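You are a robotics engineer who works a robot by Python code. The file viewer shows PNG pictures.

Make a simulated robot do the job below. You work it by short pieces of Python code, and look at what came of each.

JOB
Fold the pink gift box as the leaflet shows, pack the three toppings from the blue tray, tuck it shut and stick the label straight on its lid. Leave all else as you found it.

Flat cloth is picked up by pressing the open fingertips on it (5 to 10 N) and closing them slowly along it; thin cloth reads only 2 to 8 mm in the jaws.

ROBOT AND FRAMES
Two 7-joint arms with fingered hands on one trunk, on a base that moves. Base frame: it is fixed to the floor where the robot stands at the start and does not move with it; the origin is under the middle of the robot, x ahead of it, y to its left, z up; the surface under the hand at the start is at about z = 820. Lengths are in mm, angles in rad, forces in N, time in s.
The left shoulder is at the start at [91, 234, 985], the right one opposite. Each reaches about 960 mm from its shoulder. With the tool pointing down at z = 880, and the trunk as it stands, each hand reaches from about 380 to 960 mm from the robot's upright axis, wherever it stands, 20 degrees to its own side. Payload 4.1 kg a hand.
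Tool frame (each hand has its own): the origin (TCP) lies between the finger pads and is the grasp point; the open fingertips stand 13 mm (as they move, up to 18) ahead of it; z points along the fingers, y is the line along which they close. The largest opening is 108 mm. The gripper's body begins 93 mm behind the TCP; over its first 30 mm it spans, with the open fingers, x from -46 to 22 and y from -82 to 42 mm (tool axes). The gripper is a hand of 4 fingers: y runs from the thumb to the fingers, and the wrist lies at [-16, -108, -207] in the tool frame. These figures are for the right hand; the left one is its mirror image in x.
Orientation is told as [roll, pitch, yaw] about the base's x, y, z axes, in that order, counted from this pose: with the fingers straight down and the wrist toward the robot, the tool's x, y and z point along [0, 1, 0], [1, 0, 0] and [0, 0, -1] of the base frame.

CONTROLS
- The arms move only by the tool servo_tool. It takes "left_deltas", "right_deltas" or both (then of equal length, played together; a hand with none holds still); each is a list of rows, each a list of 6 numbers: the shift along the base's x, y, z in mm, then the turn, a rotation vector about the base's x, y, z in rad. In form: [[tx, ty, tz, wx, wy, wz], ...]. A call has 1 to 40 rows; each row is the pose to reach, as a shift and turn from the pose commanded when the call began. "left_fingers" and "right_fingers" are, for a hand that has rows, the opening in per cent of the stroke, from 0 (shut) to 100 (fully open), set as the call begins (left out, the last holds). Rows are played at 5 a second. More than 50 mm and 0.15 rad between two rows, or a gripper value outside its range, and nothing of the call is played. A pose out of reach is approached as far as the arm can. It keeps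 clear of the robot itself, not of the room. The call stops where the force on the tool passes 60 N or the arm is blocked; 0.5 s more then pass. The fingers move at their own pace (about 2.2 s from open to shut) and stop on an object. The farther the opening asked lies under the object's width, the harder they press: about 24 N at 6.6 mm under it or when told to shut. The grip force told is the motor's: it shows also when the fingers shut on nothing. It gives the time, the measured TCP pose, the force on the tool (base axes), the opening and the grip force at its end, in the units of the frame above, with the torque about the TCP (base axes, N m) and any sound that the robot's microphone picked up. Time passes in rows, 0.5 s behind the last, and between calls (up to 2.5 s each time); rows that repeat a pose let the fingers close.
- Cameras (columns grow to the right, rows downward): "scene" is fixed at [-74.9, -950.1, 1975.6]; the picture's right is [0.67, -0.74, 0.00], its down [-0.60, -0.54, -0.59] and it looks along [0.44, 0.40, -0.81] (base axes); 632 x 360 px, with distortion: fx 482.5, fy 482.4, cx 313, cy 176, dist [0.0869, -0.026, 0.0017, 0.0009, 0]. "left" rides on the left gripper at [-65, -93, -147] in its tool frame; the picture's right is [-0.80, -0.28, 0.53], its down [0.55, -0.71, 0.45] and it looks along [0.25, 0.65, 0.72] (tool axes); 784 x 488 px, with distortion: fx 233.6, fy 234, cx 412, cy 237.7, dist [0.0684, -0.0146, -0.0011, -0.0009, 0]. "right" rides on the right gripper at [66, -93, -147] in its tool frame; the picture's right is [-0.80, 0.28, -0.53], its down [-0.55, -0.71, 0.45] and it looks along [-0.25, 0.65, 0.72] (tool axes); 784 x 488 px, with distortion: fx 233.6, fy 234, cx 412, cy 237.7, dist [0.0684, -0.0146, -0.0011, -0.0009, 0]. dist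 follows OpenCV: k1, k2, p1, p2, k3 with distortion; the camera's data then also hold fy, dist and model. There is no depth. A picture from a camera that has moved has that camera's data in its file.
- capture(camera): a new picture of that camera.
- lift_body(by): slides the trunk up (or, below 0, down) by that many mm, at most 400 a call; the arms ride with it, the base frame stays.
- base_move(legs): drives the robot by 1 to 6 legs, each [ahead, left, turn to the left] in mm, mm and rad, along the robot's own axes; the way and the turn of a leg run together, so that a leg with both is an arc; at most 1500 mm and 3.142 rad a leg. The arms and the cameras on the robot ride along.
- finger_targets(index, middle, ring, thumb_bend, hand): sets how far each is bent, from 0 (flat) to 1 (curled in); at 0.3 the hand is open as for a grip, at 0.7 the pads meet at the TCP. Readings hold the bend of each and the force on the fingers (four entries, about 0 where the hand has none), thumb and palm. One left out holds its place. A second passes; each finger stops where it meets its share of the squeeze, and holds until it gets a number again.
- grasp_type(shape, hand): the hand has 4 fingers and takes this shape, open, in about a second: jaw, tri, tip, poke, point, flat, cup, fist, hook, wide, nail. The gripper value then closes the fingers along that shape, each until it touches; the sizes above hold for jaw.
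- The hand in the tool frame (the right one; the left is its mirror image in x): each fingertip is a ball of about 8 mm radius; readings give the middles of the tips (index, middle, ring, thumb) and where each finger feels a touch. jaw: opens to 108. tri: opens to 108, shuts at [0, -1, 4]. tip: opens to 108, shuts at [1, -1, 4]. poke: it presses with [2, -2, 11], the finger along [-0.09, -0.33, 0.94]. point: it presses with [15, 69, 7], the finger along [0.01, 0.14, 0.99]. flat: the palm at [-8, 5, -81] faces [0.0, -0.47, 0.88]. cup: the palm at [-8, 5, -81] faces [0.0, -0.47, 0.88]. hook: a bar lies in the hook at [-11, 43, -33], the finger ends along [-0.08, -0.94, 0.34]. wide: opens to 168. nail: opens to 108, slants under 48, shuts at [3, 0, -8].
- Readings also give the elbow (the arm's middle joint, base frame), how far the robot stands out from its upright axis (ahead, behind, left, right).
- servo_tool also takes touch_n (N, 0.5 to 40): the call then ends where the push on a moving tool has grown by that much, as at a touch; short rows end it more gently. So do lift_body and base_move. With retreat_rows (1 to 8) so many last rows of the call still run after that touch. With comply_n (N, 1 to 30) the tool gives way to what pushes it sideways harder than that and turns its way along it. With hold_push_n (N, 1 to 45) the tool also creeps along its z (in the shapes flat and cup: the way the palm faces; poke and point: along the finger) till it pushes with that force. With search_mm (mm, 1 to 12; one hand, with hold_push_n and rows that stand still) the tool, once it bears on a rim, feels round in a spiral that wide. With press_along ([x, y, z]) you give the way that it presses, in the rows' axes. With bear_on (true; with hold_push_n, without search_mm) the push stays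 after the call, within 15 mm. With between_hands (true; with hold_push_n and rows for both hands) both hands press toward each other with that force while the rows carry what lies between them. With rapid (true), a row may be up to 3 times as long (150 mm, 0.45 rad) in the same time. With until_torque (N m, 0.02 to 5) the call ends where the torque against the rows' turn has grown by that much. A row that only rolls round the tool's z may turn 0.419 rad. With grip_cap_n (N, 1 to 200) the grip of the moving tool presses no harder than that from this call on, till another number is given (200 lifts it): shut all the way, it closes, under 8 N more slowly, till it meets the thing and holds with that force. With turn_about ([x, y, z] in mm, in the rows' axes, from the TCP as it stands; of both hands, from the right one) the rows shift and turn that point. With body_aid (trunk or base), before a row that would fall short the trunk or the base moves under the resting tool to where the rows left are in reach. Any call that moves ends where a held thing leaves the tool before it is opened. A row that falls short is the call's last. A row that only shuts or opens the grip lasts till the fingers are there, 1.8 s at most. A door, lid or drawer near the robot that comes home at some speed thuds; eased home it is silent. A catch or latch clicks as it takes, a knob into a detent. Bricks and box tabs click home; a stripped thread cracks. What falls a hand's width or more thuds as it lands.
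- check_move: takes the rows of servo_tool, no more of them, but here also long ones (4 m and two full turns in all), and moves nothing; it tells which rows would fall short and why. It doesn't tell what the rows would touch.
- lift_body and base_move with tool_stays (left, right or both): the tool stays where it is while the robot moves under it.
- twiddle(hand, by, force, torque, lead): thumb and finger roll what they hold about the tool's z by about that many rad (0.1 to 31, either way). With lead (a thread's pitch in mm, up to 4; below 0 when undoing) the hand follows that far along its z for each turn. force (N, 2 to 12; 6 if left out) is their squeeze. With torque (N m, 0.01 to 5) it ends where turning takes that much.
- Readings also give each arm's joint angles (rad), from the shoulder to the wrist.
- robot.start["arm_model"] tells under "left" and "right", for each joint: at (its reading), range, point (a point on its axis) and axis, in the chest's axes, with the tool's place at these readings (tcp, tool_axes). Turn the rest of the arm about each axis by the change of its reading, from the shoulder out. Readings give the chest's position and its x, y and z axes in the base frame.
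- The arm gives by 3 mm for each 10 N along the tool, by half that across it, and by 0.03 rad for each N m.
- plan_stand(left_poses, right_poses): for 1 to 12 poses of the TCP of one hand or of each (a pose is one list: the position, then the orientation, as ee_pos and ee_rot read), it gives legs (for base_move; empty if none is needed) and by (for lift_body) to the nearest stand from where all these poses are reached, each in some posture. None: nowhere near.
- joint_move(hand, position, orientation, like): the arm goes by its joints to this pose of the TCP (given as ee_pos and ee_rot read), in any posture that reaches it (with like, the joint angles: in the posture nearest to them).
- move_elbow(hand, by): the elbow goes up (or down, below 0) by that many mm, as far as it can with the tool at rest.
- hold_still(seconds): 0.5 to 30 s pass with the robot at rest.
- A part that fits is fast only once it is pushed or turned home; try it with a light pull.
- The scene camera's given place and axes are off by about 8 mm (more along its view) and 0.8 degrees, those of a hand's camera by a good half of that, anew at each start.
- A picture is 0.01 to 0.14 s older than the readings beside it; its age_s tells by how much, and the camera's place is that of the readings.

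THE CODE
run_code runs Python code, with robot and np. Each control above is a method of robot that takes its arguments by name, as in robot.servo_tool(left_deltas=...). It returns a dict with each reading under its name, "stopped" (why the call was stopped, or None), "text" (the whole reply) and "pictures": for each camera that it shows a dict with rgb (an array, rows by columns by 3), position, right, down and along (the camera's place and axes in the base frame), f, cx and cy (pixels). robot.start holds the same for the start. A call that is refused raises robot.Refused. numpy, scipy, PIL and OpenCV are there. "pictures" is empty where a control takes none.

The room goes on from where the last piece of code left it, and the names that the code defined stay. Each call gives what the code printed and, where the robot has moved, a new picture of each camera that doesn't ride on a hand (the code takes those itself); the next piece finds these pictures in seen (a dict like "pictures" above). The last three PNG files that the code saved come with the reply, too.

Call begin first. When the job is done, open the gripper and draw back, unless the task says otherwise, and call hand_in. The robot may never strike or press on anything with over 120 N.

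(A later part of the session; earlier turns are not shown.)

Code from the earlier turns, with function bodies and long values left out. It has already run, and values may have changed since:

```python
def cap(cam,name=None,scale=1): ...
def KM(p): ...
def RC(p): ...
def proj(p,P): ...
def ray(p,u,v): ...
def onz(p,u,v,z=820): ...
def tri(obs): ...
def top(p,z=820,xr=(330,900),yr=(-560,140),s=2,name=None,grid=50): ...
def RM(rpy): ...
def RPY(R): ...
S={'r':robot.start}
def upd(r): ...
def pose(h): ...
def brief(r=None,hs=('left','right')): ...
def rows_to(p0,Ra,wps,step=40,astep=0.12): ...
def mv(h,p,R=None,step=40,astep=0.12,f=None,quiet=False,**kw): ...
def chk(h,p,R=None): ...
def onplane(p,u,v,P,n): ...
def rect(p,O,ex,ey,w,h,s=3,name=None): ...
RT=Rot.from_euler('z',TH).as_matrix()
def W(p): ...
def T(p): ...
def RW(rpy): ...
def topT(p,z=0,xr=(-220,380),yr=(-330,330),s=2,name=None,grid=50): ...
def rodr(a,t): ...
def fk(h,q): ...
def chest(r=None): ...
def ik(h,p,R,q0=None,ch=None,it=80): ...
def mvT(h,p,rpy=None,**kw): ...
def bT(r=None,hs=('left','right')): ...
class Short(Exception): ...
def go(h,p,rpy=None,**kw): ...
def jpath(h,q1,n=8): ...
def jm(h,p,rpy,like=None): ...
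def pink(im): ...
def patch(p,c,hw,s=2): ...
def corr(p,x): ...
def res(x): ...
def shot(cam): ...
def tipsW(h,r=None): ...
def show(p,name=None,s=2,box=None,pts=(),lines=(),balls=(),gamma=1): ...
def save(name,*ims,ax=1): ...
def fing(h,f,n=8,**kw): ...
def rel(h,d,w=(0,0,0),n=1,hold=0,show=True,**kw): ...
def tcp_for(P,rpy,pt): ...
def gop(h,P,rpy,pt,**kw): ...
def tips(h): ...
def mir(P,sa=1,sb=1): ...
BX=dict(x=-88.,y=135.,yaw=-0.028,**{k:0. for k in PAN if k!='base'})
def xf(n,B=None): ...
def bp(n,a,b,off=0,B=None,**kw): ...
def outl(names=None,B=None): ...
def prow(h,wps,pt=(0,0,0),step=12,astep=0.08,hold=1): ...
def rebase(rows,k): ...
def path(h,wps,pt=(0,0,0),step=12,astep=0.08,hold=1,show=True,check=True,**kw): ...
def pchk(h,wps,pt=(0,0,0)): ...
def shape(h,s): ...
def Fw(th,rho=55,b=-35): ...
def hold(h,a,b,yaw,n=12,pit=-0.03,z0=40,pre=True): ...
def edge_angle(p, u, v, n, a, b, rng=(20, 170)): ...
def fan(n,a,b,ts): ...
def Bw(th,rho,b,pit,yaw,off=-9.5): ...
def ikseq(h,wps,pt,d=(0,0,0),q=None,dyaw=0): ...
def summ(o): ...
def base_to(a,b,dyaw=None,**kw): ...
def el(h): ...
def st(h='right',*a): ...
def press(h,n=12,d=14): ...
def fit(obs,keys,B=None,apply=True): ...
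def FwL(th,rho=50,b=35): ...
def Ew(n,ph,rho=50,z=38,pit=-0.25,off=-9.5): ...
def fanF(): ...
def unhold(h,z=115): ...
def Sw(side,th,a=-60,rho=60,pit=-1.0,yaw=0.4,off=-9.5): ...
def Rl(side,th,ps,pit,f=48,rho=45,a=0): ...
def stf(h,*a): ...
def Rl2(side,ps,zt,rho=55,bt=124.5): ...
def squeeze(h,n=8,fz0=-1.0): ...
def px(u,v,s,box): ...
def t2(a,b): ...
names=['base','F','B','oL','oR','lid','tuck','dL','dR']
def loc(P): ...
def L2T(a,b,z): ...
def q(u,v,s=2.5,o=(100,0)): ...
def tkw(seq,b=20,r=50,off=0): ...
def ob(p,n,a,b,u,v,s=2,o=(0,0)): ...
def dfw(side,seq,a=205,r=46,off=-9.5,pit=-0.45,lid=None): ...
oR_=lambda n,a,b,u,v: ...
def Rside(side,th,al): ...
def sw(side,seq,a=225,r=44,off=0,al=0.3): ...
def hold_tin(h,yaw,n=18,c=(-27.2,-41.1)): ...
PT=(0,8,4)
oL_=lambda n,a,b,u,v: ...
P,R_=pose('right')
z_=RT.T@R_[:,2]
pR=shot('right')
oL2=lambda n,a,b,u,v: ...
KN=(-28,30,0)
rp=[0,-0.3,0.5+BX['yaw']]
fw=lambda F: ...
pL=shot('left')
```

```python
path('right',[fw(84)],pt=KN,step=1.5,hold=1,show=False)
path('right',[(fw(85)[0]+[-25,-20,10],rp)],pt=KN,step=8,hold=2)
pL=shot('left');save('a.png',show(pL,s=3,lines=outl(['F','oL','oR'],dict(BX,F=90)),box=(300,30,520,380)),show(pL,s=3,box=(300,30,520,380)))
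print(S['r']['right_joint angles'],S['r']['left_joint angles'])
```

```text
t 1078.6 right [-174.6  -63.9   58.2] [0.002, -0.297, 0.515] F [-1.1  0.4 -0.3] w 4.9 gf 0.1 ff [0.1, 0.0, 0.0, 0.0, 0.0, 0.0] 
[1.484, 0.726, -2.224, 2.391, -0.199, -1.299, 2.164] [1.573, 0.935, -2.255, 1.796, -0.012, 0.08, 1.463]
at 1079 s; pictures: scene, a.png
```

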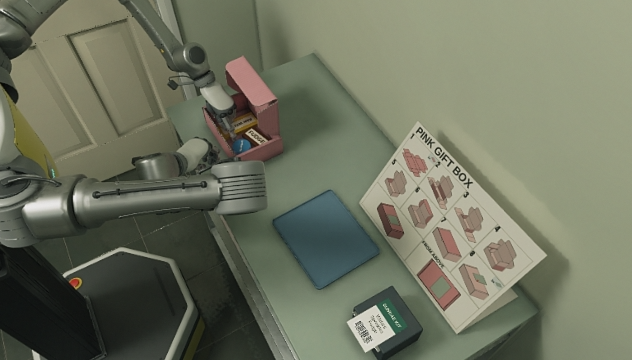

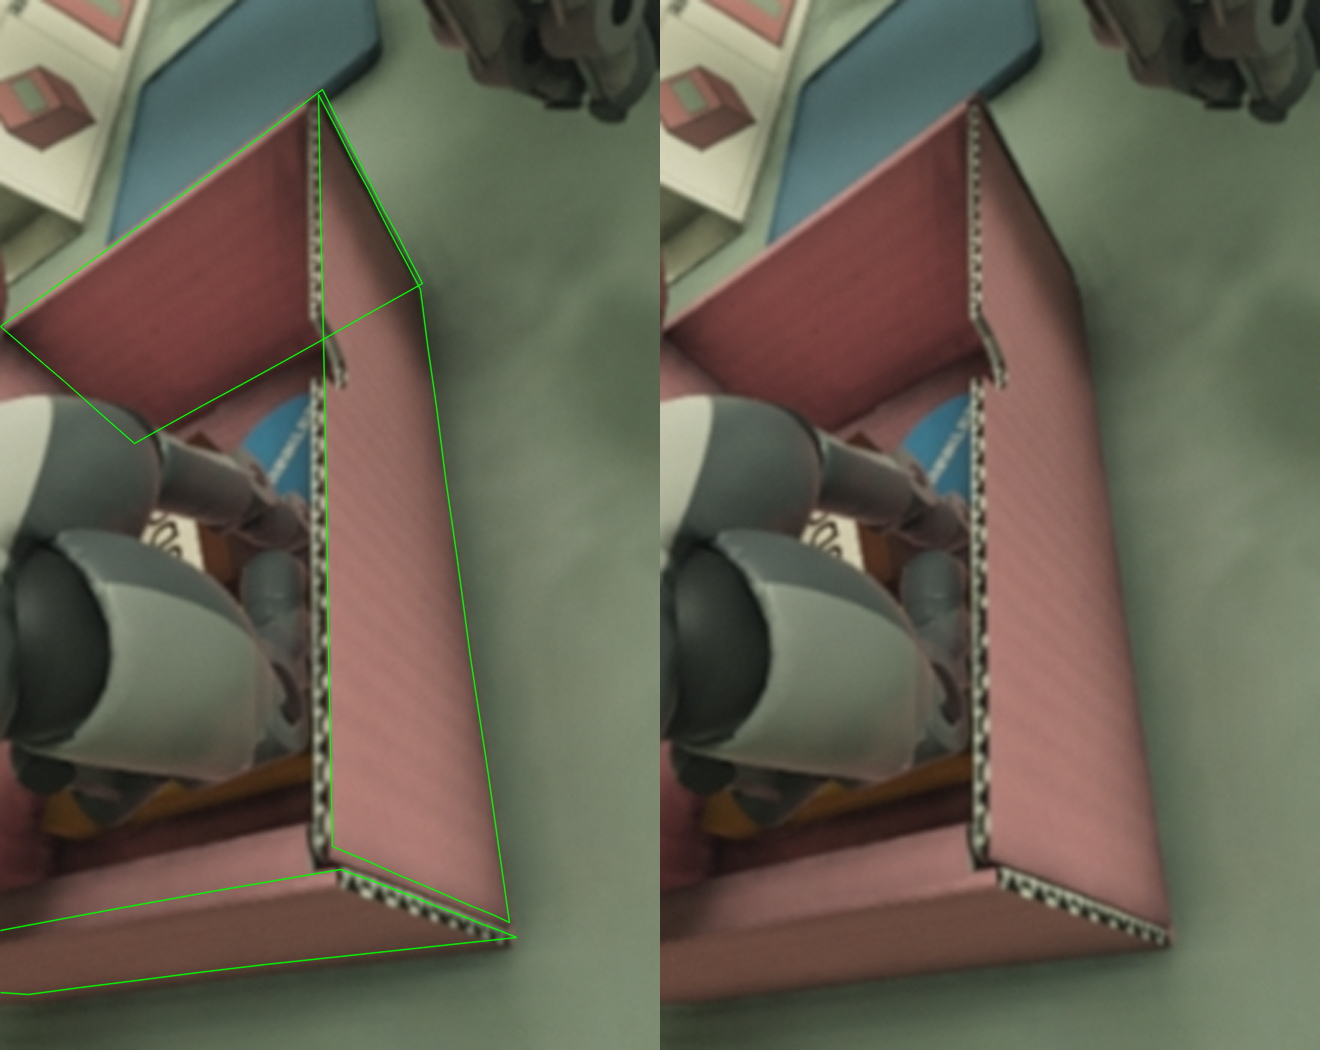

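```python
BX.update(F=91)
P=T(pose('left')[0])
try: path('left',[(P+[0,0,15],None)],step=4,hold=0,check=False,show=False)
except Short as e: print(e)
P=T(pose('left')[0])
path('left',[(P+[-6,0,105],None)],step=12,hold=0,show=False)
path('left',[([-130,190,190],[0,-0.1,-0.7])],step=25,astep=0.12,hold=1)
path('right',[([-170,-220,150],[0,-0.1,0.7]),([-140,-300,210],[0,0,1.0])],step=25,astep=0.12,hold=2)
print(S['r']['right_joint angles'],el('right'))
q1,e_,_=ik('right',W([-140,-300,210]),RW([0,0,1.0]),q0=np.array([0.5,1,-0.1,2,1.4,-1.4,-0.1]));print(q1.round(2),e_)
jpath('right',q1)
shape('right','wide');print(S['r']['right_fingertips'],S['r']['right_grip_width'])
```

```text
t 1085.1 left [-129.1  188.4  187.8] [-0.006, -0.097, -0.707] F [-0.6  1.1 -0.2] w 103.9 gf 0.0 ff [0.0, 0.0, 0.1, 0.0, 0.1, 0.0] 
t 1089.2 right [-139.  -299.9  209. ] [0.002, -0.001, 1.001] F [ 0.2 -0.   0.7] w 4.9 gf 0.2 ff [0.1, 0.0, 0.0, 0.0, 0.1, 0.0] 
[2.32, 1.466, -2.555, 2.398, 1.698, -0.278, 0.04] [-410. -577.  608.]
[ 0.48  1.04 -0.12  2.37  1.47 -1.5   0.07] 3.4987945665435115e-05
0.0 [-145. -299.  211.] [[-412.0, -575.0, 611.0], [-189.0, -399.0, 418.0]]
0.14 [-149. -259.  195.] [[-369.0, -569.0, 583.0], [-171.0, -346.0, 411.0]]
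0.29 [-154. -220.  186.] [[-332.0, -566.0, 541.0], [-162.0, -300.0, 406.0]]
0.43 [-158. -189.  185.] [[-309.0, -568.0, 486.0], [-159.0, -269.0, 405.0]]
0.57 [-156. -174.  193.] [[-301.0, -573.0, 423.0], [-160.0, -260.0, 410.0]]
0.71 [-148. -183.  204.] [[-313.0, -582.0, 357.0], [-161.0, -279.0, 418.0]]
0.86 [-139. -225.  213.] [[-346.0, -591.0, 292.0], [-166.0, -327.0, 421.0]]
1.0 [-140. -300.  210.] [[-399.0, -599.0, 235.0], [-185.0, -400.0, 417.0]]
[[9.1, 92.1, -19.2], [-10.0, 92.3, -18.8], [-28.1, 91.5, -22.9], [-9.7, -90.3, -16.3]] 165.8
at 1091 s; pictures: scene
```

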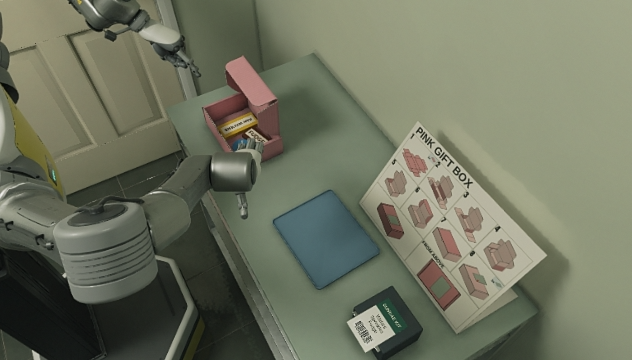

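```python
jm('right',[-140,-300,210],[0,0,1.0],like=q1)
path('right',[([-100,-230,190],[0,0,0.7])],step=25,hold=3)
pL=shot('left');pR=shot('right')
show(pL,'a.png',s=3,lines=outl(names),box=(250,30,650,388));show(pR,'b.png',s=3,lines=outl(names),box=(200,0,650,388));
PW=(-10,0,-17)
for al in (0.6,0.8):
    Rw=Rside('R',0,al);g=np.array(L2T(0,-95,43))
    wp=[(g+[0,-70,60],Rw),(g,Rw)]
    print(summ(ikseq('right',wp,PW)));pchk('right',wp,PW)
```

```text
t 1094.9 right [-139.7 -300.   209.5] [0.0, -0.002, 1.001] F [ 0.2 -0.4 -0.5] w 166.0 gf 0.0 ff [0.1, 0.1, 0.0, 0.1, 0.1, 0.0] 
[0.482, 1.077, -0.129, 2.386, 1.477, -1.468, 0.086] [-405.23 -605.56  243.3 ]
t 1097.1 right [-100.3 -229.4  191.9] [0.0, 0.003, 0.696] F [ 0.5 -0.7 -0.9] w 166.0 gf 0.1 ff [0.1, 0.0, 0.0, 0.1, 0.0, 0.0] 
err 0.001 elbow [-427. -424.   34.][-416. -367.   57.] q4 1.93..2.06 q6 -1.07
every row is in reach
right fingertips at the last pose, as now bent (base frame): [[574.0, -244.0, 879.0], [571.0, -254.0, 863.0], [569.0, -268.0, 850.0], [398.0, -200.0, 861.0]]
err 0.001 elbow [-403. -432.   46.][-393. -376.   71.] q4 1.95..2.08 q6 -1.20
every row is in reach
right fingertips at the last pose, as now bent (base frame): [[575.0, -241.0, 877.0], [572.0, -254.0, 863.0], [568.0, -270.0, 854.0], [398.0, -200.0, 861.0]]
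at 1097 s; pictures: scene, a.png, b.png
```

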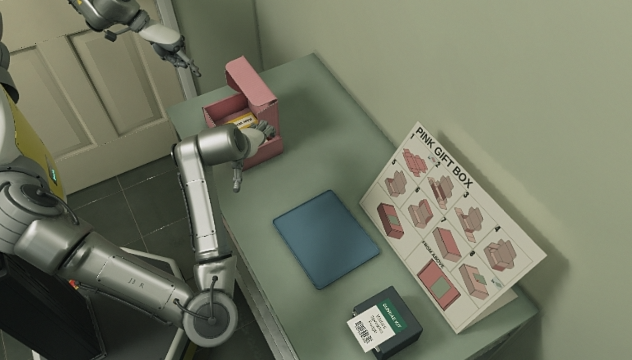

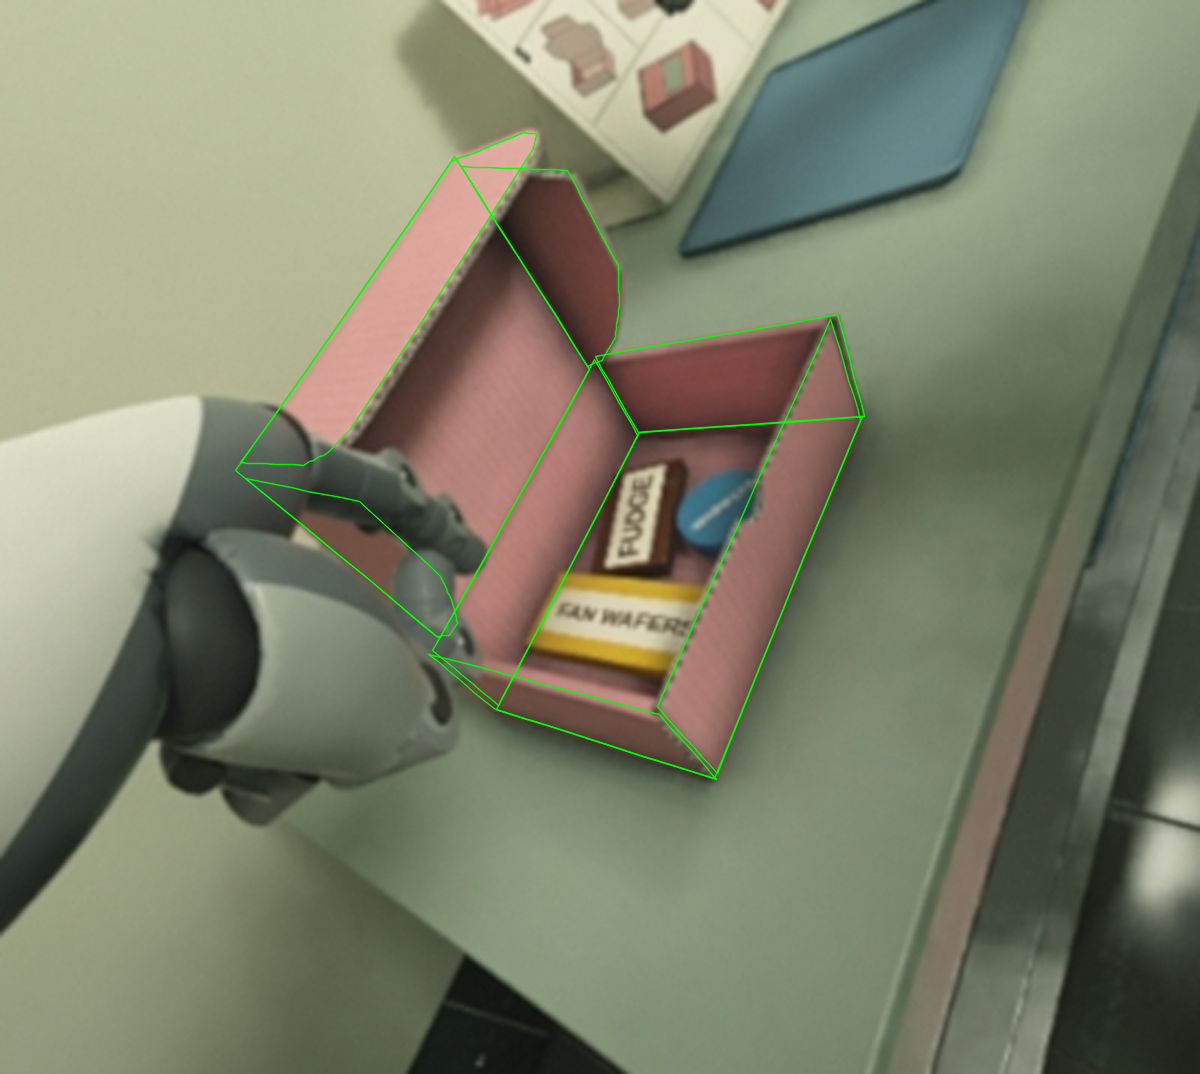

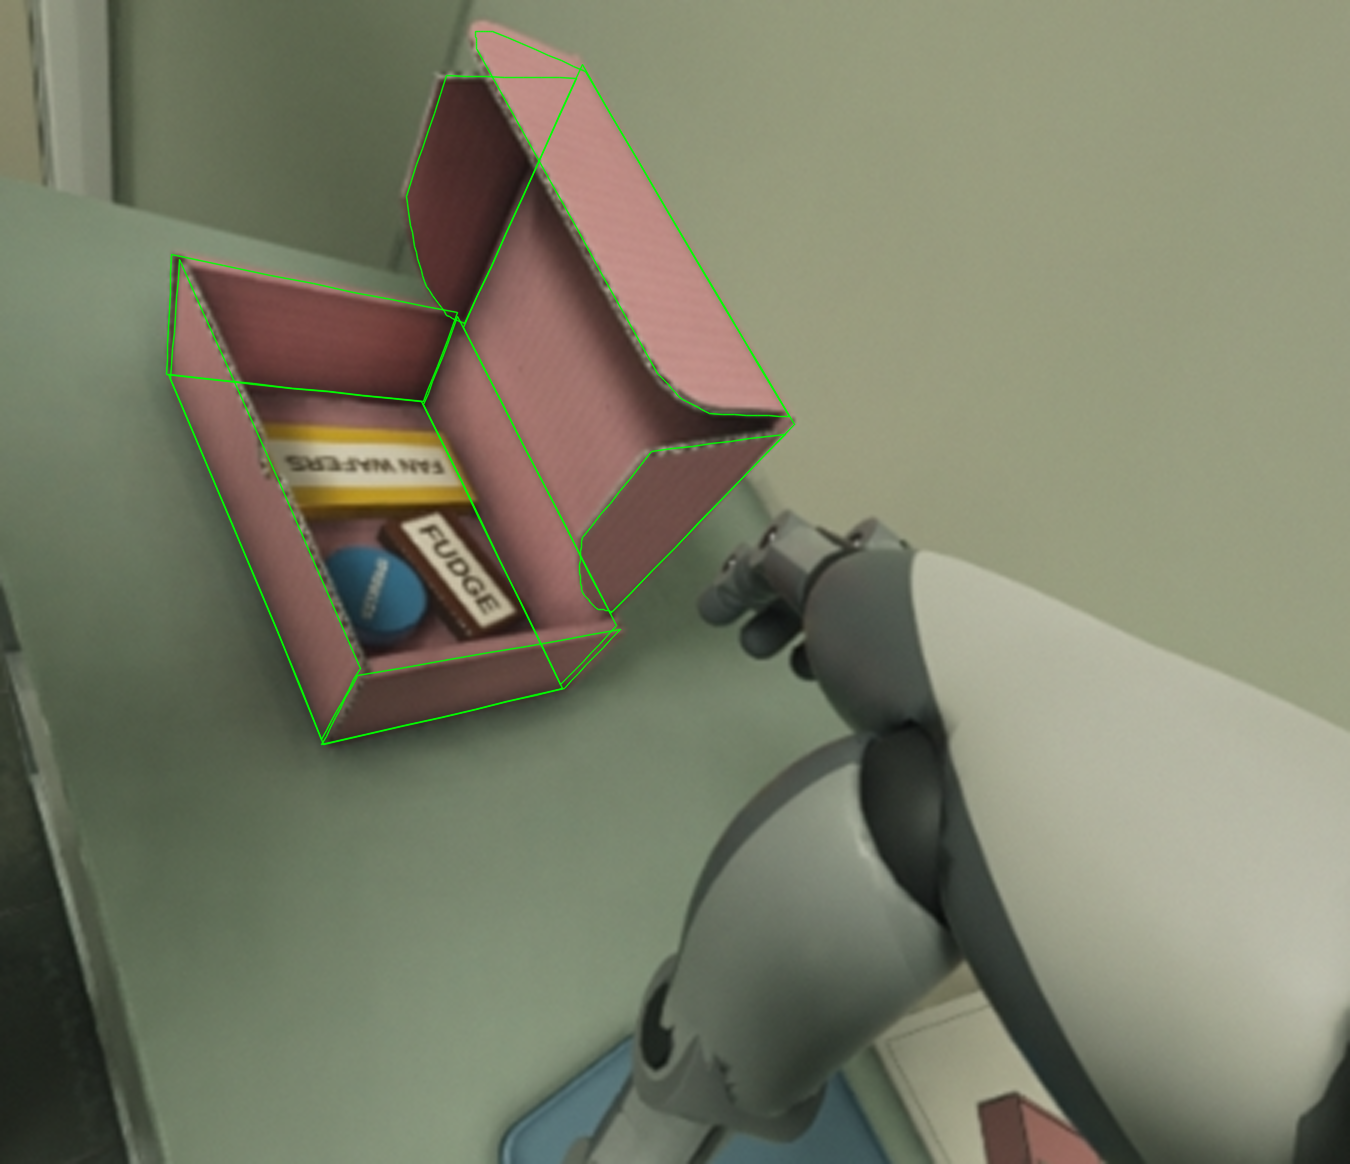

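```python
PW=(-7,0,-17);Rw=Rside('R',0,0.5);g=np.array(L2T(0,-103,50))
path('right',[(g+[-10,-120,110],[0.6,0,0.3]),(g-Rw[:,2]*50,Rw)],pt=PW,step=20,astep=0.1,hold=3)
path('right',[(g,Rw)],pt=PW,step=4,touch_n=2,hold=2);st('right');print(loc(tips('right')).round())
fing('right',0,8,grip_cap_n=7);st('right');bT(hs=('right',));print(loc(tips('right')).round())
pL=shot('left');pR=shot('right')
save('a.png',show(pL,s=2,lines=outl(names),box=(250,0,650,488)),show(pR,s=2,lines=outl(names),box=(100,0,650,488)))
```

```text
t 1100.6 right [ -22.6 -114.    68.4] [1.071, -0.005, 0.017] F [ 0.4 -0.3 -0.2] w 166.0 gf 0.1 ff [0.0, 0.0, 0.0, 0.1, 0.1, 0.0] 
t 1103.8 right [-22.7 -71.5  49.9] [1.07, 0.0, 0.022] F [-0.8 -0.4  0.5] w 167.9 gf 0.0 ff [0.0, 0.0, 0.1, 0.0, 0.9, 0.1] 
[ 70. -82.  67.] [0.0, 0.0, 0.1, 0.0, 0.9, 0.1] [-0.8 -0.4  0.5] [None, None, None, [-4.1, -75.1, -18.0]] el [-436. -367.   31.]
[[  92.  -98.   66.]
 [  93. -107.   49.]
 [  94. -119.   35.]
 [ -89. -106.   48.]]
[ 62. -76.  64.] [0.0, 0.4, 0.0, 0.0, 0.7, 0.1] [-1.6 -0.9  0.9] [None, [-9.1, 71.7, -7.5], None, [-5.1, -74.6, 2.0]] el [-439. -369.   32.]
t 1106.3 right [-22.8 -71.3  49.8] [1.07, 0.0, 0.022] F [-1.6 -0.9  0.9] w 150.1 gf 6.9 ff [0.0, 0.4, 0.0, 0.0, 0.7, 0.1] 
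[[  85.  -92.   62.]
 [  79.  -98.   45.]
 [  79. -108.   29.]
 [ -75.  -94.   43.]]
at 1106 s; pictures: scene, a.png
```

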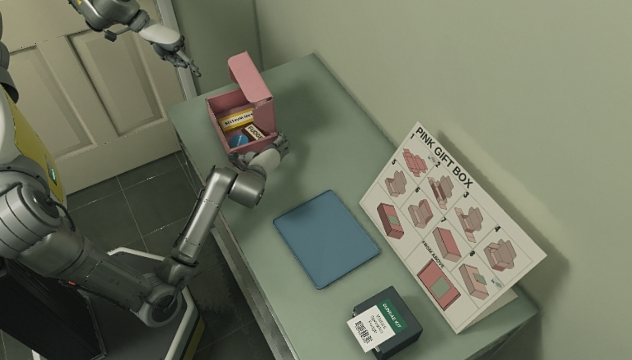

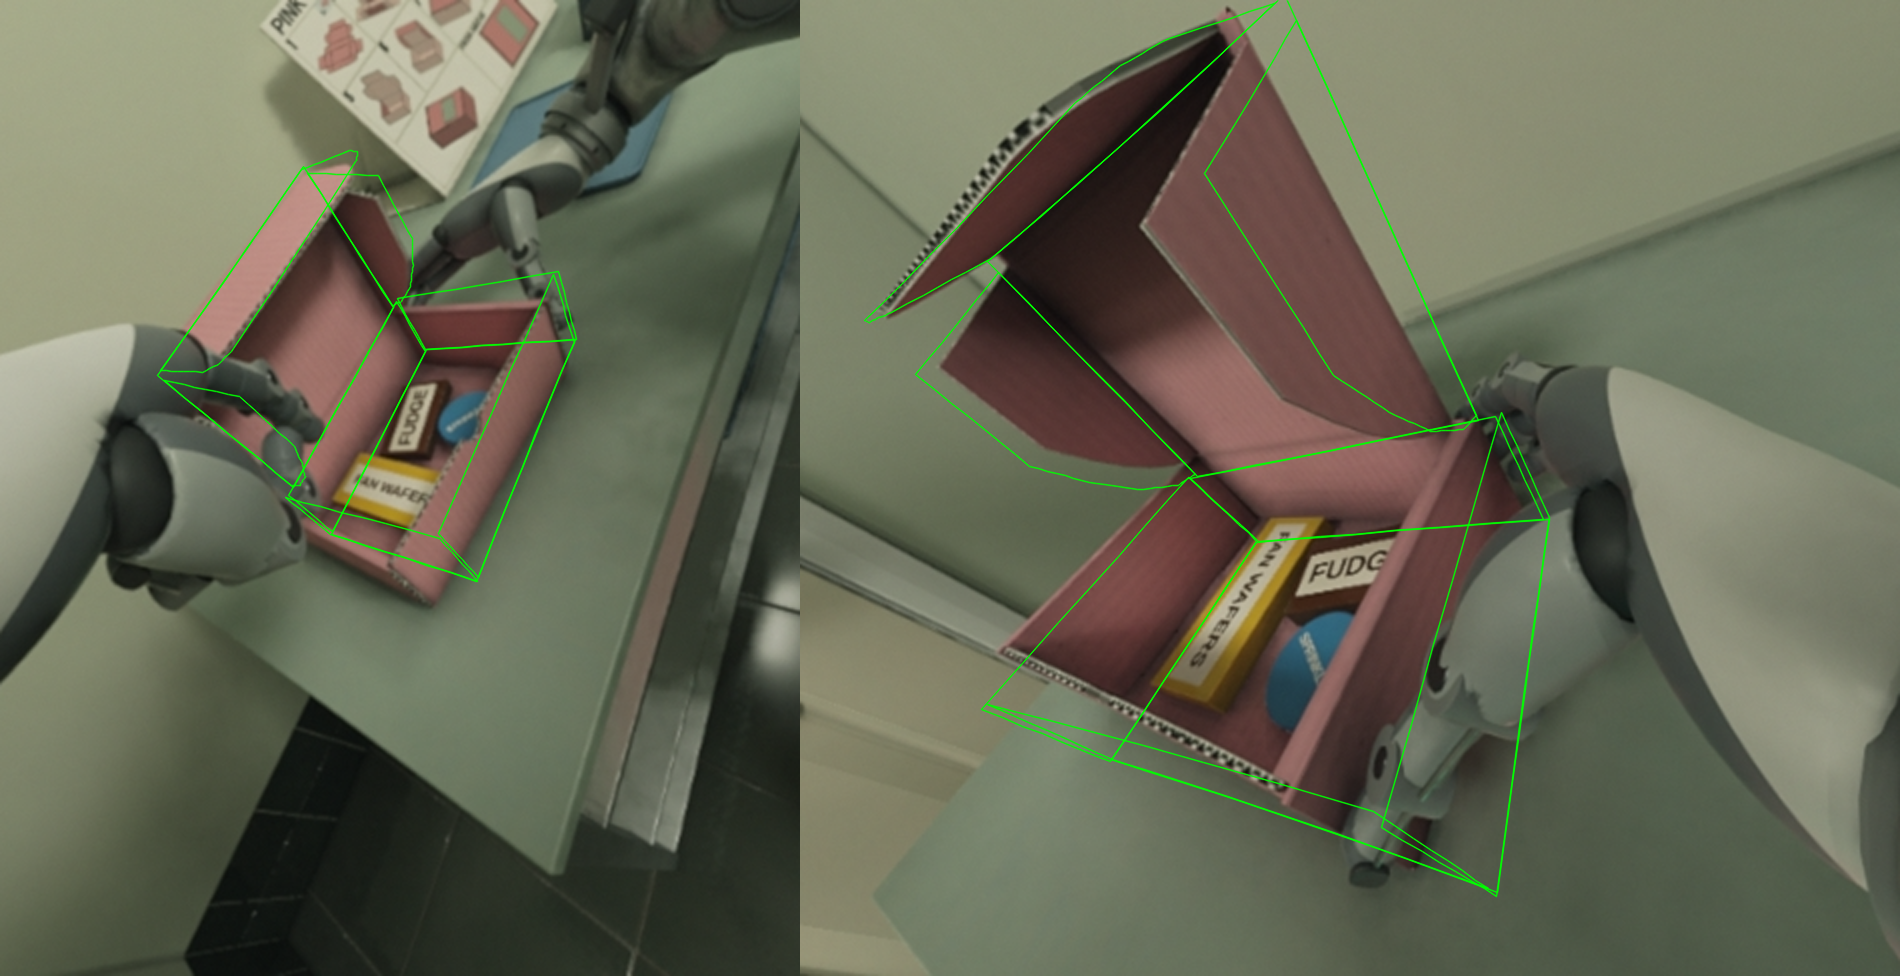

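```python
fing('right',100,4)
path('right',[(g-Rw[:,2]*60,Rw)],pt=PW,step=10,hold=0,show=False)
path('right',[([-110,-230,190],[0,0,0.7])],step=25,astep=0.12,hold=1)
shape('right','point');shape('left','jaw')
pL=shot('left');pR=shot('right')
show(pL,'a.png',s=3,box=(250,30,650,388));show(pR,'b.png',s=3,box=(200,0,650,388));
```

```text
t 1112.5 right [-111.3 -232.5  192. ] [0.004, -0.003, 0.696] F [ 0.1  0.6 -0.1] w 165.8 gf 0.1 ff [0.0, 0.1, 0.1, 0.0, 0.0, 0.1]
at 1117 s; pictures: scene, a.png, b.png
```

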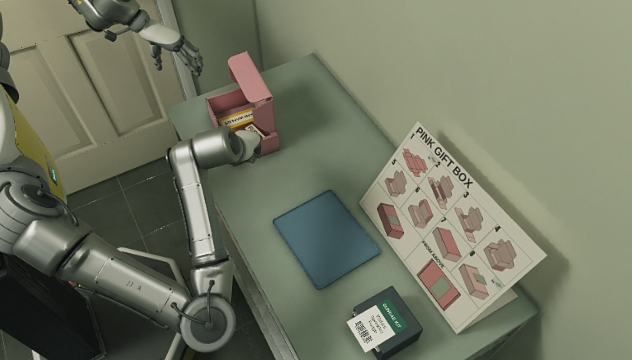

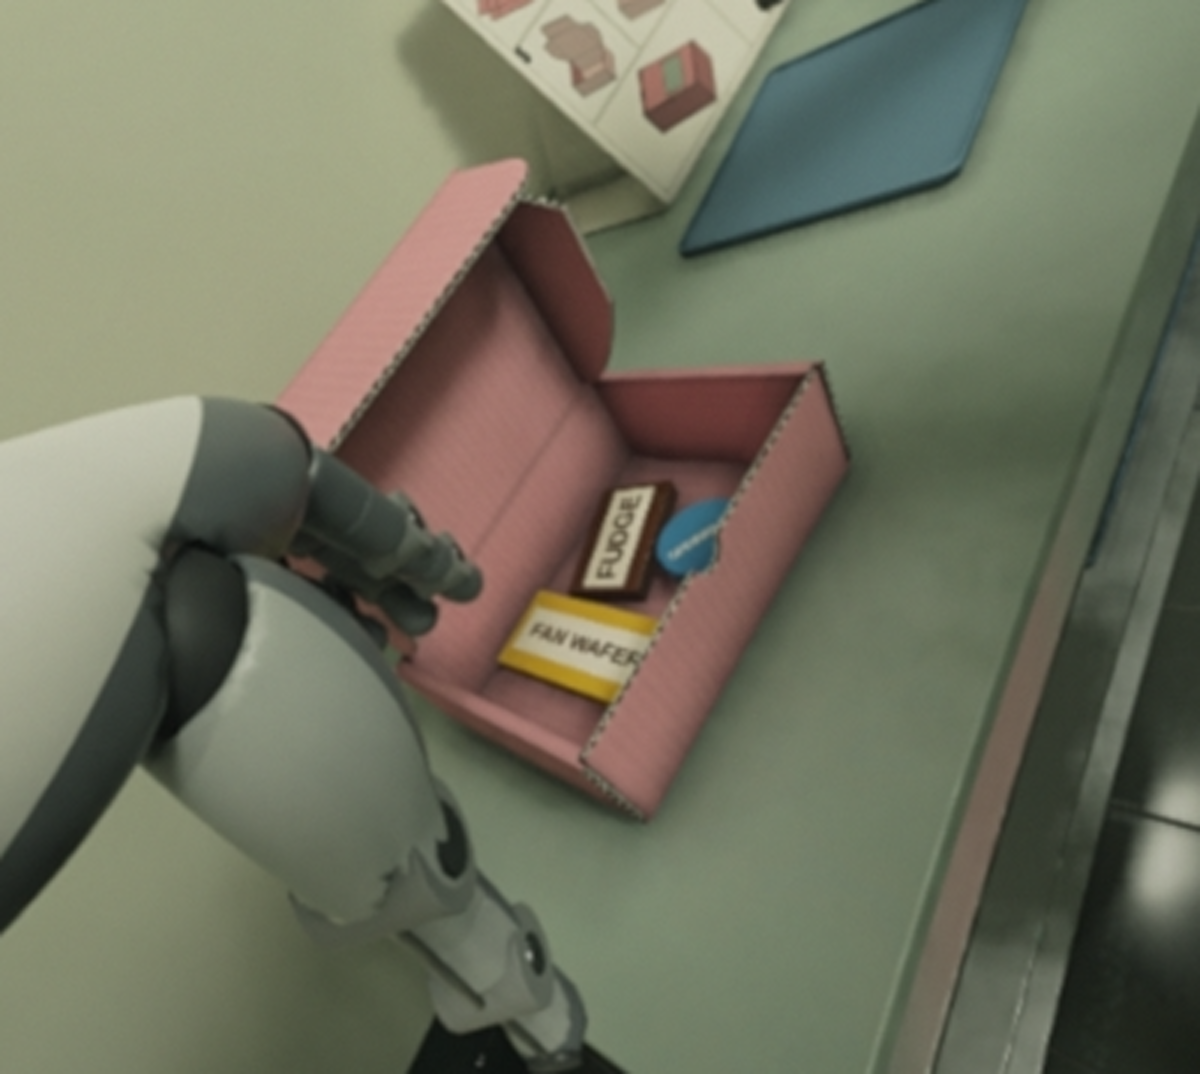

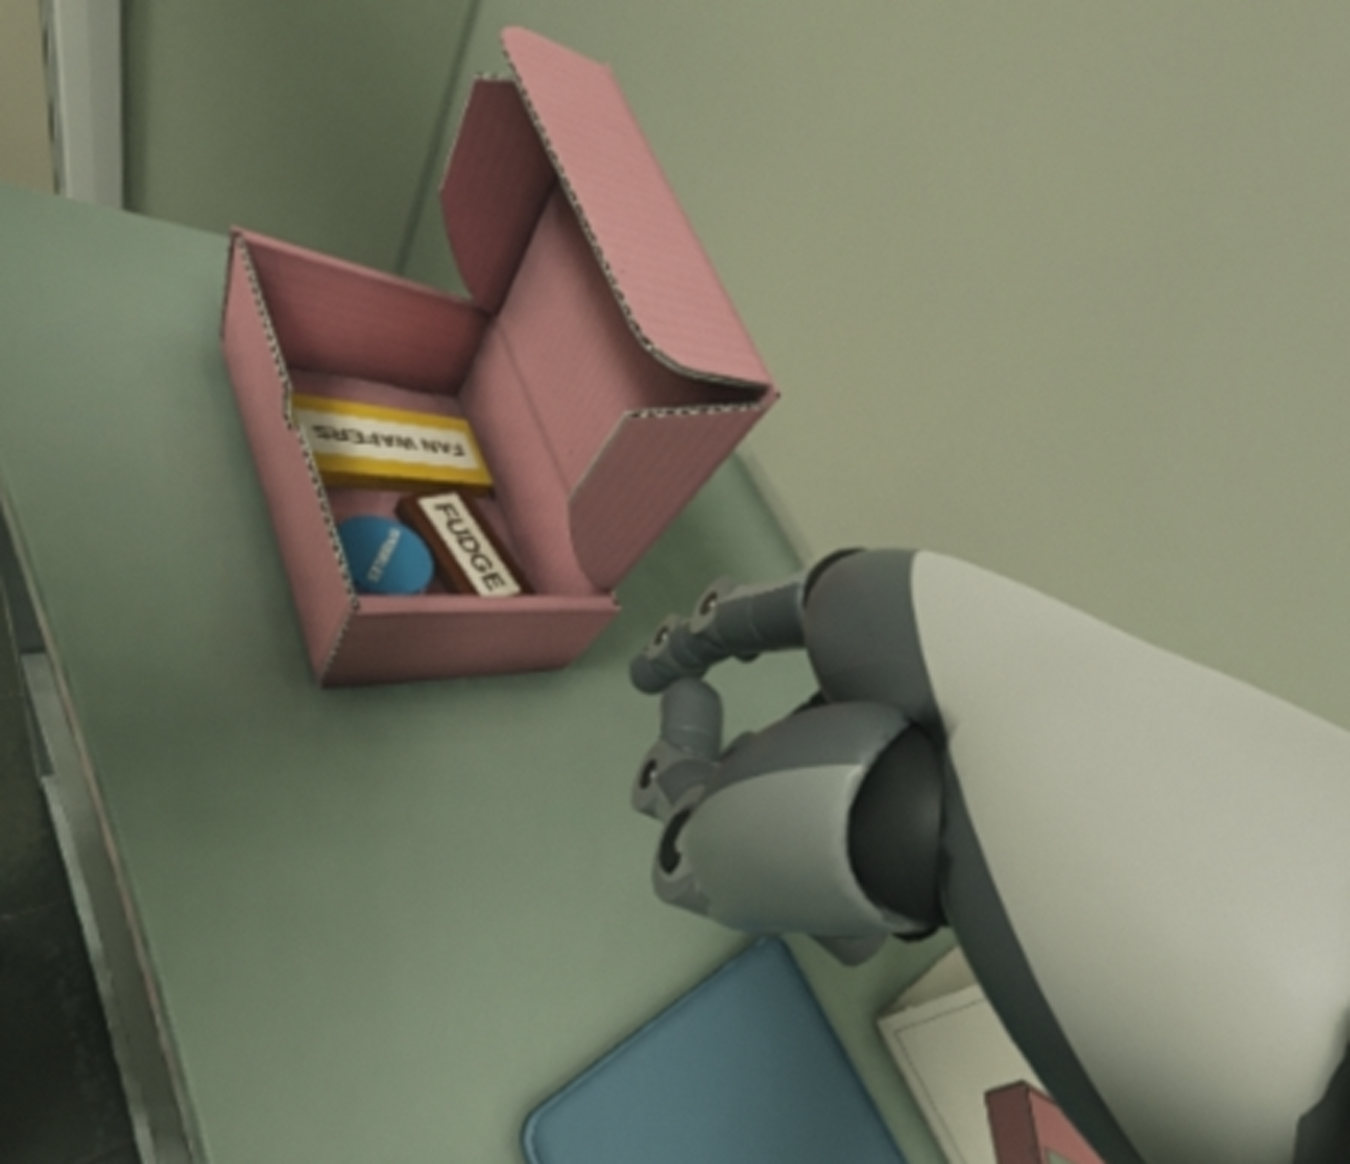

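```python
oL_=lambda n,a,b,u,v: ob(pL,n,a,b,u,v,3,(250,30))
fit([oL_('base',-74,115,647,822),oL_('base',-74,-115,851,459),oL_('oR',-75,-186,823,363),oL_('oL',-75,186,578,770),oL_('oL',75,186,398,668),oL_('oR',75,-186,598,378),oL_('dR',261,-166,565,206),oL_('lid',288.5,-104,456,172),oL_('F',-145.5,112,582,760),
 oR_('oL',-75,186,232,228),oR_('base',-74,115,222,337),oR_('base',-74,-115,322,685),oR_('base',74,-115,565,666),oR_('oR',75,-186,619,607),oR_('oR',-75,-186,357,612),oR_('dL',261,166,478,77),oR_('dR',261,-166,629,415),oR_('lid',288.5,104,608,66),oR_('lid',288.5,-104,777,393),oR_('tuck',354,-82,648,346),oR_('tuck',349,94,504,34)],['x','y','yaw','lid','dL','dR','tuck','F'])
PR_=(15,67,1);bL=35
def la(phi,pit,d=25,off=-9.5): return (bp('lid',288.5-d,bL,off,lid=phi),[0,pit,BX['yaw']])
def cl(phi,th,d=25,r=38):
    Pf=bp('lid',288.5-d,bL,-9.5,lid=phi);Pt=bp('tuck',288.5+r,bL,-9.5,lid=phi,tuck=th);v=Pf-Pt
    return ((Pf+Pt)/2,[0,-np.arctan2(v[2],np.hypot(*v[:2])),BX['yaw']]),(np.linalg.norm(v)/2-8.5)/0.525
for a in [(57,85),(58,97),(60,108),(65,108),(70,108)]: print(a,cl(*a))
PF=(5,61,4)
wA=[(la(-3,-0.05,off=-25)[0]+[0,0,50],[0,-0.05,BX['yaw']]),la(-3,-0.05,off=-25)]+[la(p,-0.05-0.5*p/55) for p in (0,15,30,45,55)]
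print(summ(ikseq('left',wA,PF)));pchk('left',[([-100,150,290],[0,-0.05,-0.4])]+wA,PF)
wB=[(L2T(-130,-80,110),[0,-0.4,0.5+BX['yaw']]),(L2T(-85,-35,50),[0,-0.4,0.5+BX['yaw']])]
o=ikseq('right',wB,PR_);print(summ(o));pchk('right',wB,PR_)
wC=[(L2T(110,-170,110),[0,-0.3,1.57+BX['yaw']]),(L2T(85,10,45),[0,-0.3,1.57+BX['yaw']])]
o=ikseq('right',wC,PR_);print(summ(o));pchk('right',wC,PR_)
```

```text
{'x': -14.454, 'y': 37.896, 'yaw': -0.095, 'lid': -0.96, 'dL': 92.654, 'dR': 93.848, 'tuck': 95.818, 'F': 89.492} res [-0.6 -0.8 -1.6  0.3 -1.6 -0.2  1.1 -2.1 -2.4 -0.4 -3.4 -1.9 -2.3 -1.3 -2.3 -0.2  0.5 -1.  -0.7  0.9 -0.6  2.9 -1.2  0.6 -1.5  0.4 -0.8 -0.3 -2.7 -0.5 -0.5
  0.2  0.5  0.2 -0.2  2.   0.2  1.5 -4.  -3.2 -0.5  0.9]
(57, 85) ((array([-60.05,  77.4 , 135.56]), [0, np.float64(-0.3128806107842945), np.float64(-0.09490036680052634)]), np.float64(40.887338802895904))
(58, 97) ((array([-58.26,  77.22, 130.5 ]), [0, np.float64(-0.4601979413571388), np.float64(-0.09490036680052634)]), np.float64(37.919711277152054))
(60, 108) ((array([-57.03,  77.11, 124.27]), [0, np.float64(-0.6169508853060803), np.float64(-0.09490036680052634)]), np.float64(34.71123362205439))
(65, 108) ((array([-61.11,  77.5 , 113.6 ]), [0, np.float64(-0.7042173479057967), np.float64(-0.09490036680052634)]), np.float64(34.711233622054365))
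(70, 108) ((array([-64.25,  77.79, 102.62]), [0, np.float64(-0.7914838105055136), np.float64(-0.09490036680052634)]), np.float64(34.71123362205446))
err 0.001 elbow [-261.  318.  452.][-209.  370.  628.] q4 2.03..2.39 q6 -1.57
left hand would fall short: row 2, 3 (row 2: joint 3, 4 at its end (1 is at the shoulder); short by 25.0 mm and 0.07 rad; another posture of the arm reaches the last pose; with body_aid the robot looks for a place from which the rows are in reach)
left fingertips at the last pose, as now bent (base frame): [[522.0, -88.0, 969.0], [530.0, -71.0, 969.0], [535.0, -54.0, 973.0], [431.0, -32.0, 906.0]]
err 0.001 elbow [-626. -156.   26.][-613. -150.   27.] q4 2.18..2.45 q6 -1.33
right hand would fall short: row 4 (row 4: joint 3, 4 at its end (1 is at the shoulder); short by 10.0 mm and 0.035 rad; another posture of the arm reaches the last pose; with body_aid the robot looks for a place from which the rows are in reach)
right fingertips at the last pose, as now bent (base frame): [[437.0, -112.0, 870.0], [347.0, -146.0, 897.0], [343.0, -163.0, 902.0], [395.0, -120.0, 884.0]]
err 0.000 elbow [-246. -450.  194.][-227. -346.  228.] q4 1.19..1.25 q6 -1.34
every row is in reach
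right fingertips at the last pose, as now bent (base frame): [[611.0, -137.0, 865.0], [599.0, -230.0, 901.0], [612.0, -240.0, 906.0], [598.0, -176.0, 883.0]]
at 1117 s; pictures: scene
```

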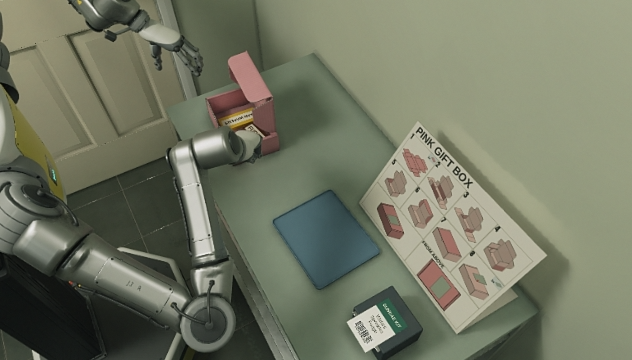

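```python
base_to(-693,-25)
print(T(chest()[0]),el('left'),S['r']['left_joint angles']);bT()
path('left',[([-110,190,280],[0,-0.05,-0.4])],pt=PF,step=25,astep=0.12,hold=1)
r=upd(robot.move_elbow(hand='left',by=-300));print(el('left'),r['left_joint angles'])
print(summ(ikseq('left',wA,PF)));pchk('left',wA,PF)
o=ikseq('right',wB,PR_);print(summ(o));pchk('right',wB,PR_)
o=ikseq('right',wC,PR_);print(summ(o));pchk('right',wC,PR_)
```

```text
t 1118.2 left [-177.9  211.2  187.9] [-0.002, -0.096, -0.701] F [ 0.  -0.7 -0.3] w 105.2 gf 0.0 ff [0.0, 0.0, 0.0, 0.0, 0.0, 0.0] 
t 1118.2 right [-161.6 -207.2  192. ] [0.005, -0.003, 0.693] F [ 0.3 -1.2  0.1] w 103.9 gf 0.0 ff [0.1, 0.1, 0.0, 0.0, 0.0, 0.0] 
base [-687.29  -23.13] 0.0050000000000000044
[-686.18  -22.98  383.2 ] [-450.  526.  566.] [2.082, 1.496, -2.559, 2.395, 0.328, -0.276, 1.408]
t 1118.2 left [-177.9  211.2  187.9] [-0.002, -0.096, -0.701] F [ 0.  -0.7 -0.3] w 105.2 gf 0.0 ff [0.0, 0.0, 0.0, 0.0, 0.0, 0.0] 
t 1118.2 right [-161.6 -207.2  192. ] [0.005, -0.003, 0.693] F [ 0.3 -1.2  0.1] w 103.9 gf 0.0 ff [0.1, 0.1, 0.0, 0.0, 0.0, 0.0] 
t 1119.5 left [-167.8  208.3  281.2] [-0.003, -0.05, -0.399] F [ 0.3 -1.5 -0.3] w 105.2 gf 0.0 ff [0.0, 0.0, 0.1, 0.0, 0.0, 0.0] 
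[-476.  531.  586.] [2.182, 1.562, -2.217, 2.513, 1.016, -0.71, 1.218]
err 0.001 elbow [-281.  333.  432.][-257.  389.  585.] q4 1.85..2.24 q6 -1.44
every row is in reach
left fingertips at the last pose, as now bent (base frame): [[519.0, -90.0, 970.0], [527.0, -72.0, 970.0], [532.0, -55.0, 973.0], [428.0, -33.0, 907.0]]
err 0.000 elbow [-546. -329.   11.][-537. -305.   13.] q4 2.12..2.40 q6 -1.37
every row is in reach
right fingertips at the last pose, as now bent (base frame): [[437.0, -114.0, 871.0], [347.0, -149.0, 898.0], [343.0, -165.0, 902.0], [395.0, -122.0, 884.0]]
err 0.000 elbow [-255. -378.  240.][-249. -279.  274.] q4 0.78..0.80 q6 -1.43
every row is in reach
right fingertips at the last pose, as now bent (base frame): [[610.0, -139.0, 866.0], [599.0, -232.0, 902.0], [612.0, -243.0, 907.0], [598.0, -179.0, 883.0]]
at 1120 s; pictures: scene
```

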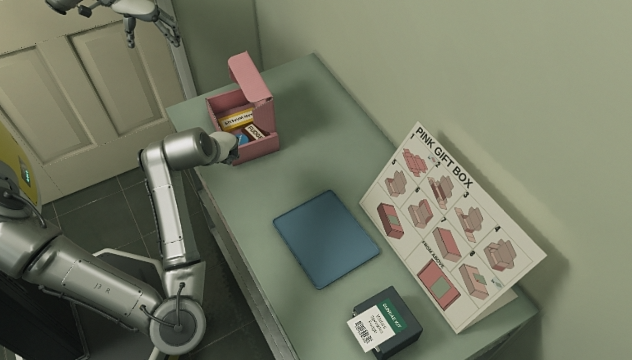

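```python
path('right',[wB[0],(L2T(-100,-35,50),wB[1][1])],pt=PR_,step=20,astep=0.1,hold=3,show=False)
path('right',[(L2T(-86,-35,50),wB[1][1])],pt=PR_,step=3,hold=2);st('right')
path('left',[(wA[0][0]+[-60,30,15],wA[0][1]),wA[0]],pt=PF,step=20,astep=0.1,f=100,hold=2,show=False)
path('left',[wA[1]],pt=PF,step=8,hold=3);st('left')
pL=shot('left');pR=shot('right')
save('a.png',show(pL,s=2,lines=outl(names),box=(200,100,700,488),balls=list(tipsW('left'))),show(pR,s=2,lines=outl(names),box=(150,0,650,388),balls=list(tipsW('right'))[:1]))
```

```text
t 1125.0 right [-154.8  -27.2   24. ] [0.0, -0.397, 0.406] F [-0.1  0.2 -0.3] w 103.9 gf 0.1 ff [0.1, 0.0, 0.0, 0.0, 0.1, 0.1] 
[-104.   11.   50.] [0.1, 0.0, 0.0, 0.0, 0.1, 0.1] [-0.1  0.2 -0.3] None el [-530. -324.   16.]
t 1130.4 left [ 32.6  63.2 189.2] [0.0, -0.047, -0.093] F [ 0.5 -0.2 -0.5] w 105.2 gf 0.1 ff [0.1, 0.1, 0.0, 0.0, 0.0, 0.0] 
[ 93.  49. 188.] [0.1, 0.1, 0.0, 0.0, 0.0, 0.0] [ 0.5 -0.2 -0.5] None el [-264.  343.  542.]
at 1130 s; pictures: scene, a.png
```

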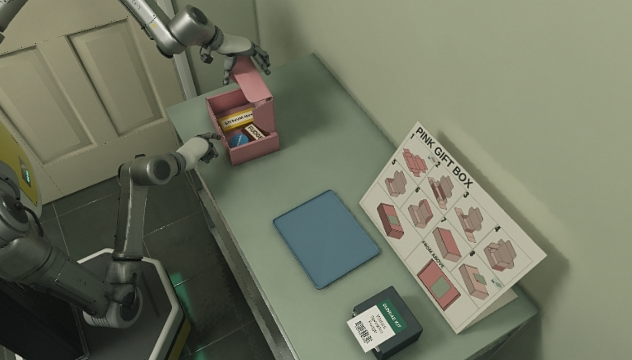

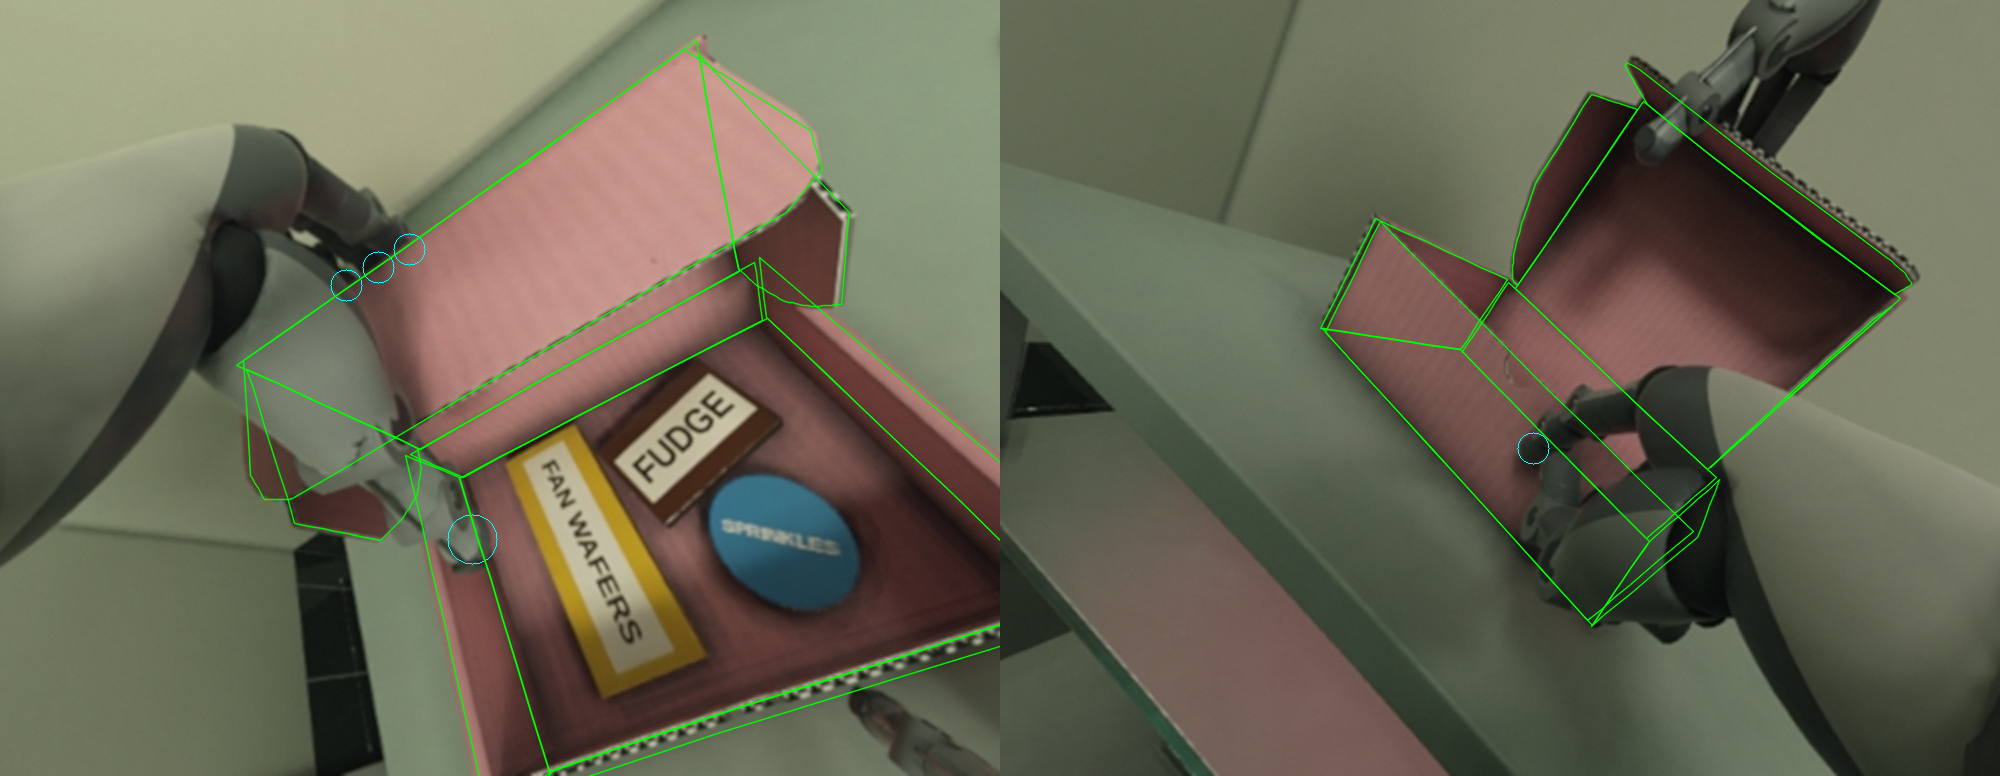

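```python
for ph in (0,12,25,38,47,55):
    path('left',[la(ph,-0.05-0.45*ph/55)],pt=PF,step=4,astep=0.04,hold=0,show=False);st('left',ph)
    if np.linalg.norm(S['r']['left_contact_force'])>5: break
st('right')
B1=dict(BX,lid=ph)
pL=shot('left');pR=shot('right')
save('a.png',show(pL,s=2,lines=outl(names,B1),box=(200,100,700,488)),show(pR,s=2,lines=outl(names,B1),box=(150,0,650,388)))
```

```text
0 [ 71.  51. 192.] [0.4, 0.0, 0.0, 0.1, 0.0, 0.1] [-0.1 -0.   0.4] [[-9.9, 44.5, -23.0], None, None, None] el [-276.  354.  548.]
12 [ 44.  56. 190.] [1.4, 0.1, 0.0, 0.1, 0.1, 0.1] [ 0.5 -0.7  0.8] [[-8.6, 42.1, -21.6], None, None, None] el [-277.  376.  531.]
25 [ 20.  56. 184.] [1.9, 0.0, 0.0, 0.1, 0.0, 0.1] [ 1.5 -0.9  0.7] [[-9.8, 43.2, -22.4], None, None, None] el [-278.  390.  510.]
38 [ -1.  58. 175.] [1.8, 0.0, 0.0, 0.0, 0.0, 0.1] [1.8 0.7 0.5] [[-10.5, 45.0, -20.8], None, None, None] el [-272.  397.  481.]
47 [-17.  60. 163.] [1.7, 0.2, 0.0, 0.1, 0.0, 0.0] [ 1.4 -1.1  0.4] [[-10.2, 47.4, -16.0], None, None, None] el [-266.  400.  450.]
55 [-28.  60. 150.] [1.2, 0.4, 0.1, 0.0, 0.1, 0.1] [1.1 0.7 1.5] [[-9.4, 47.3, -12.1], [10.1, 55.9, 7.1], None, None] el [-262.  397.  425.]
[-104.   12.   52.] [0.9, 0.0, 0.0, 0.1, 0.0, 0.0] [-1.1  0.5  0.5] [[11.1, 75.6, 4.6], None, None, None] el [-528. -322.   17.]
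at 1141 s; pictures: scene, a.png
```

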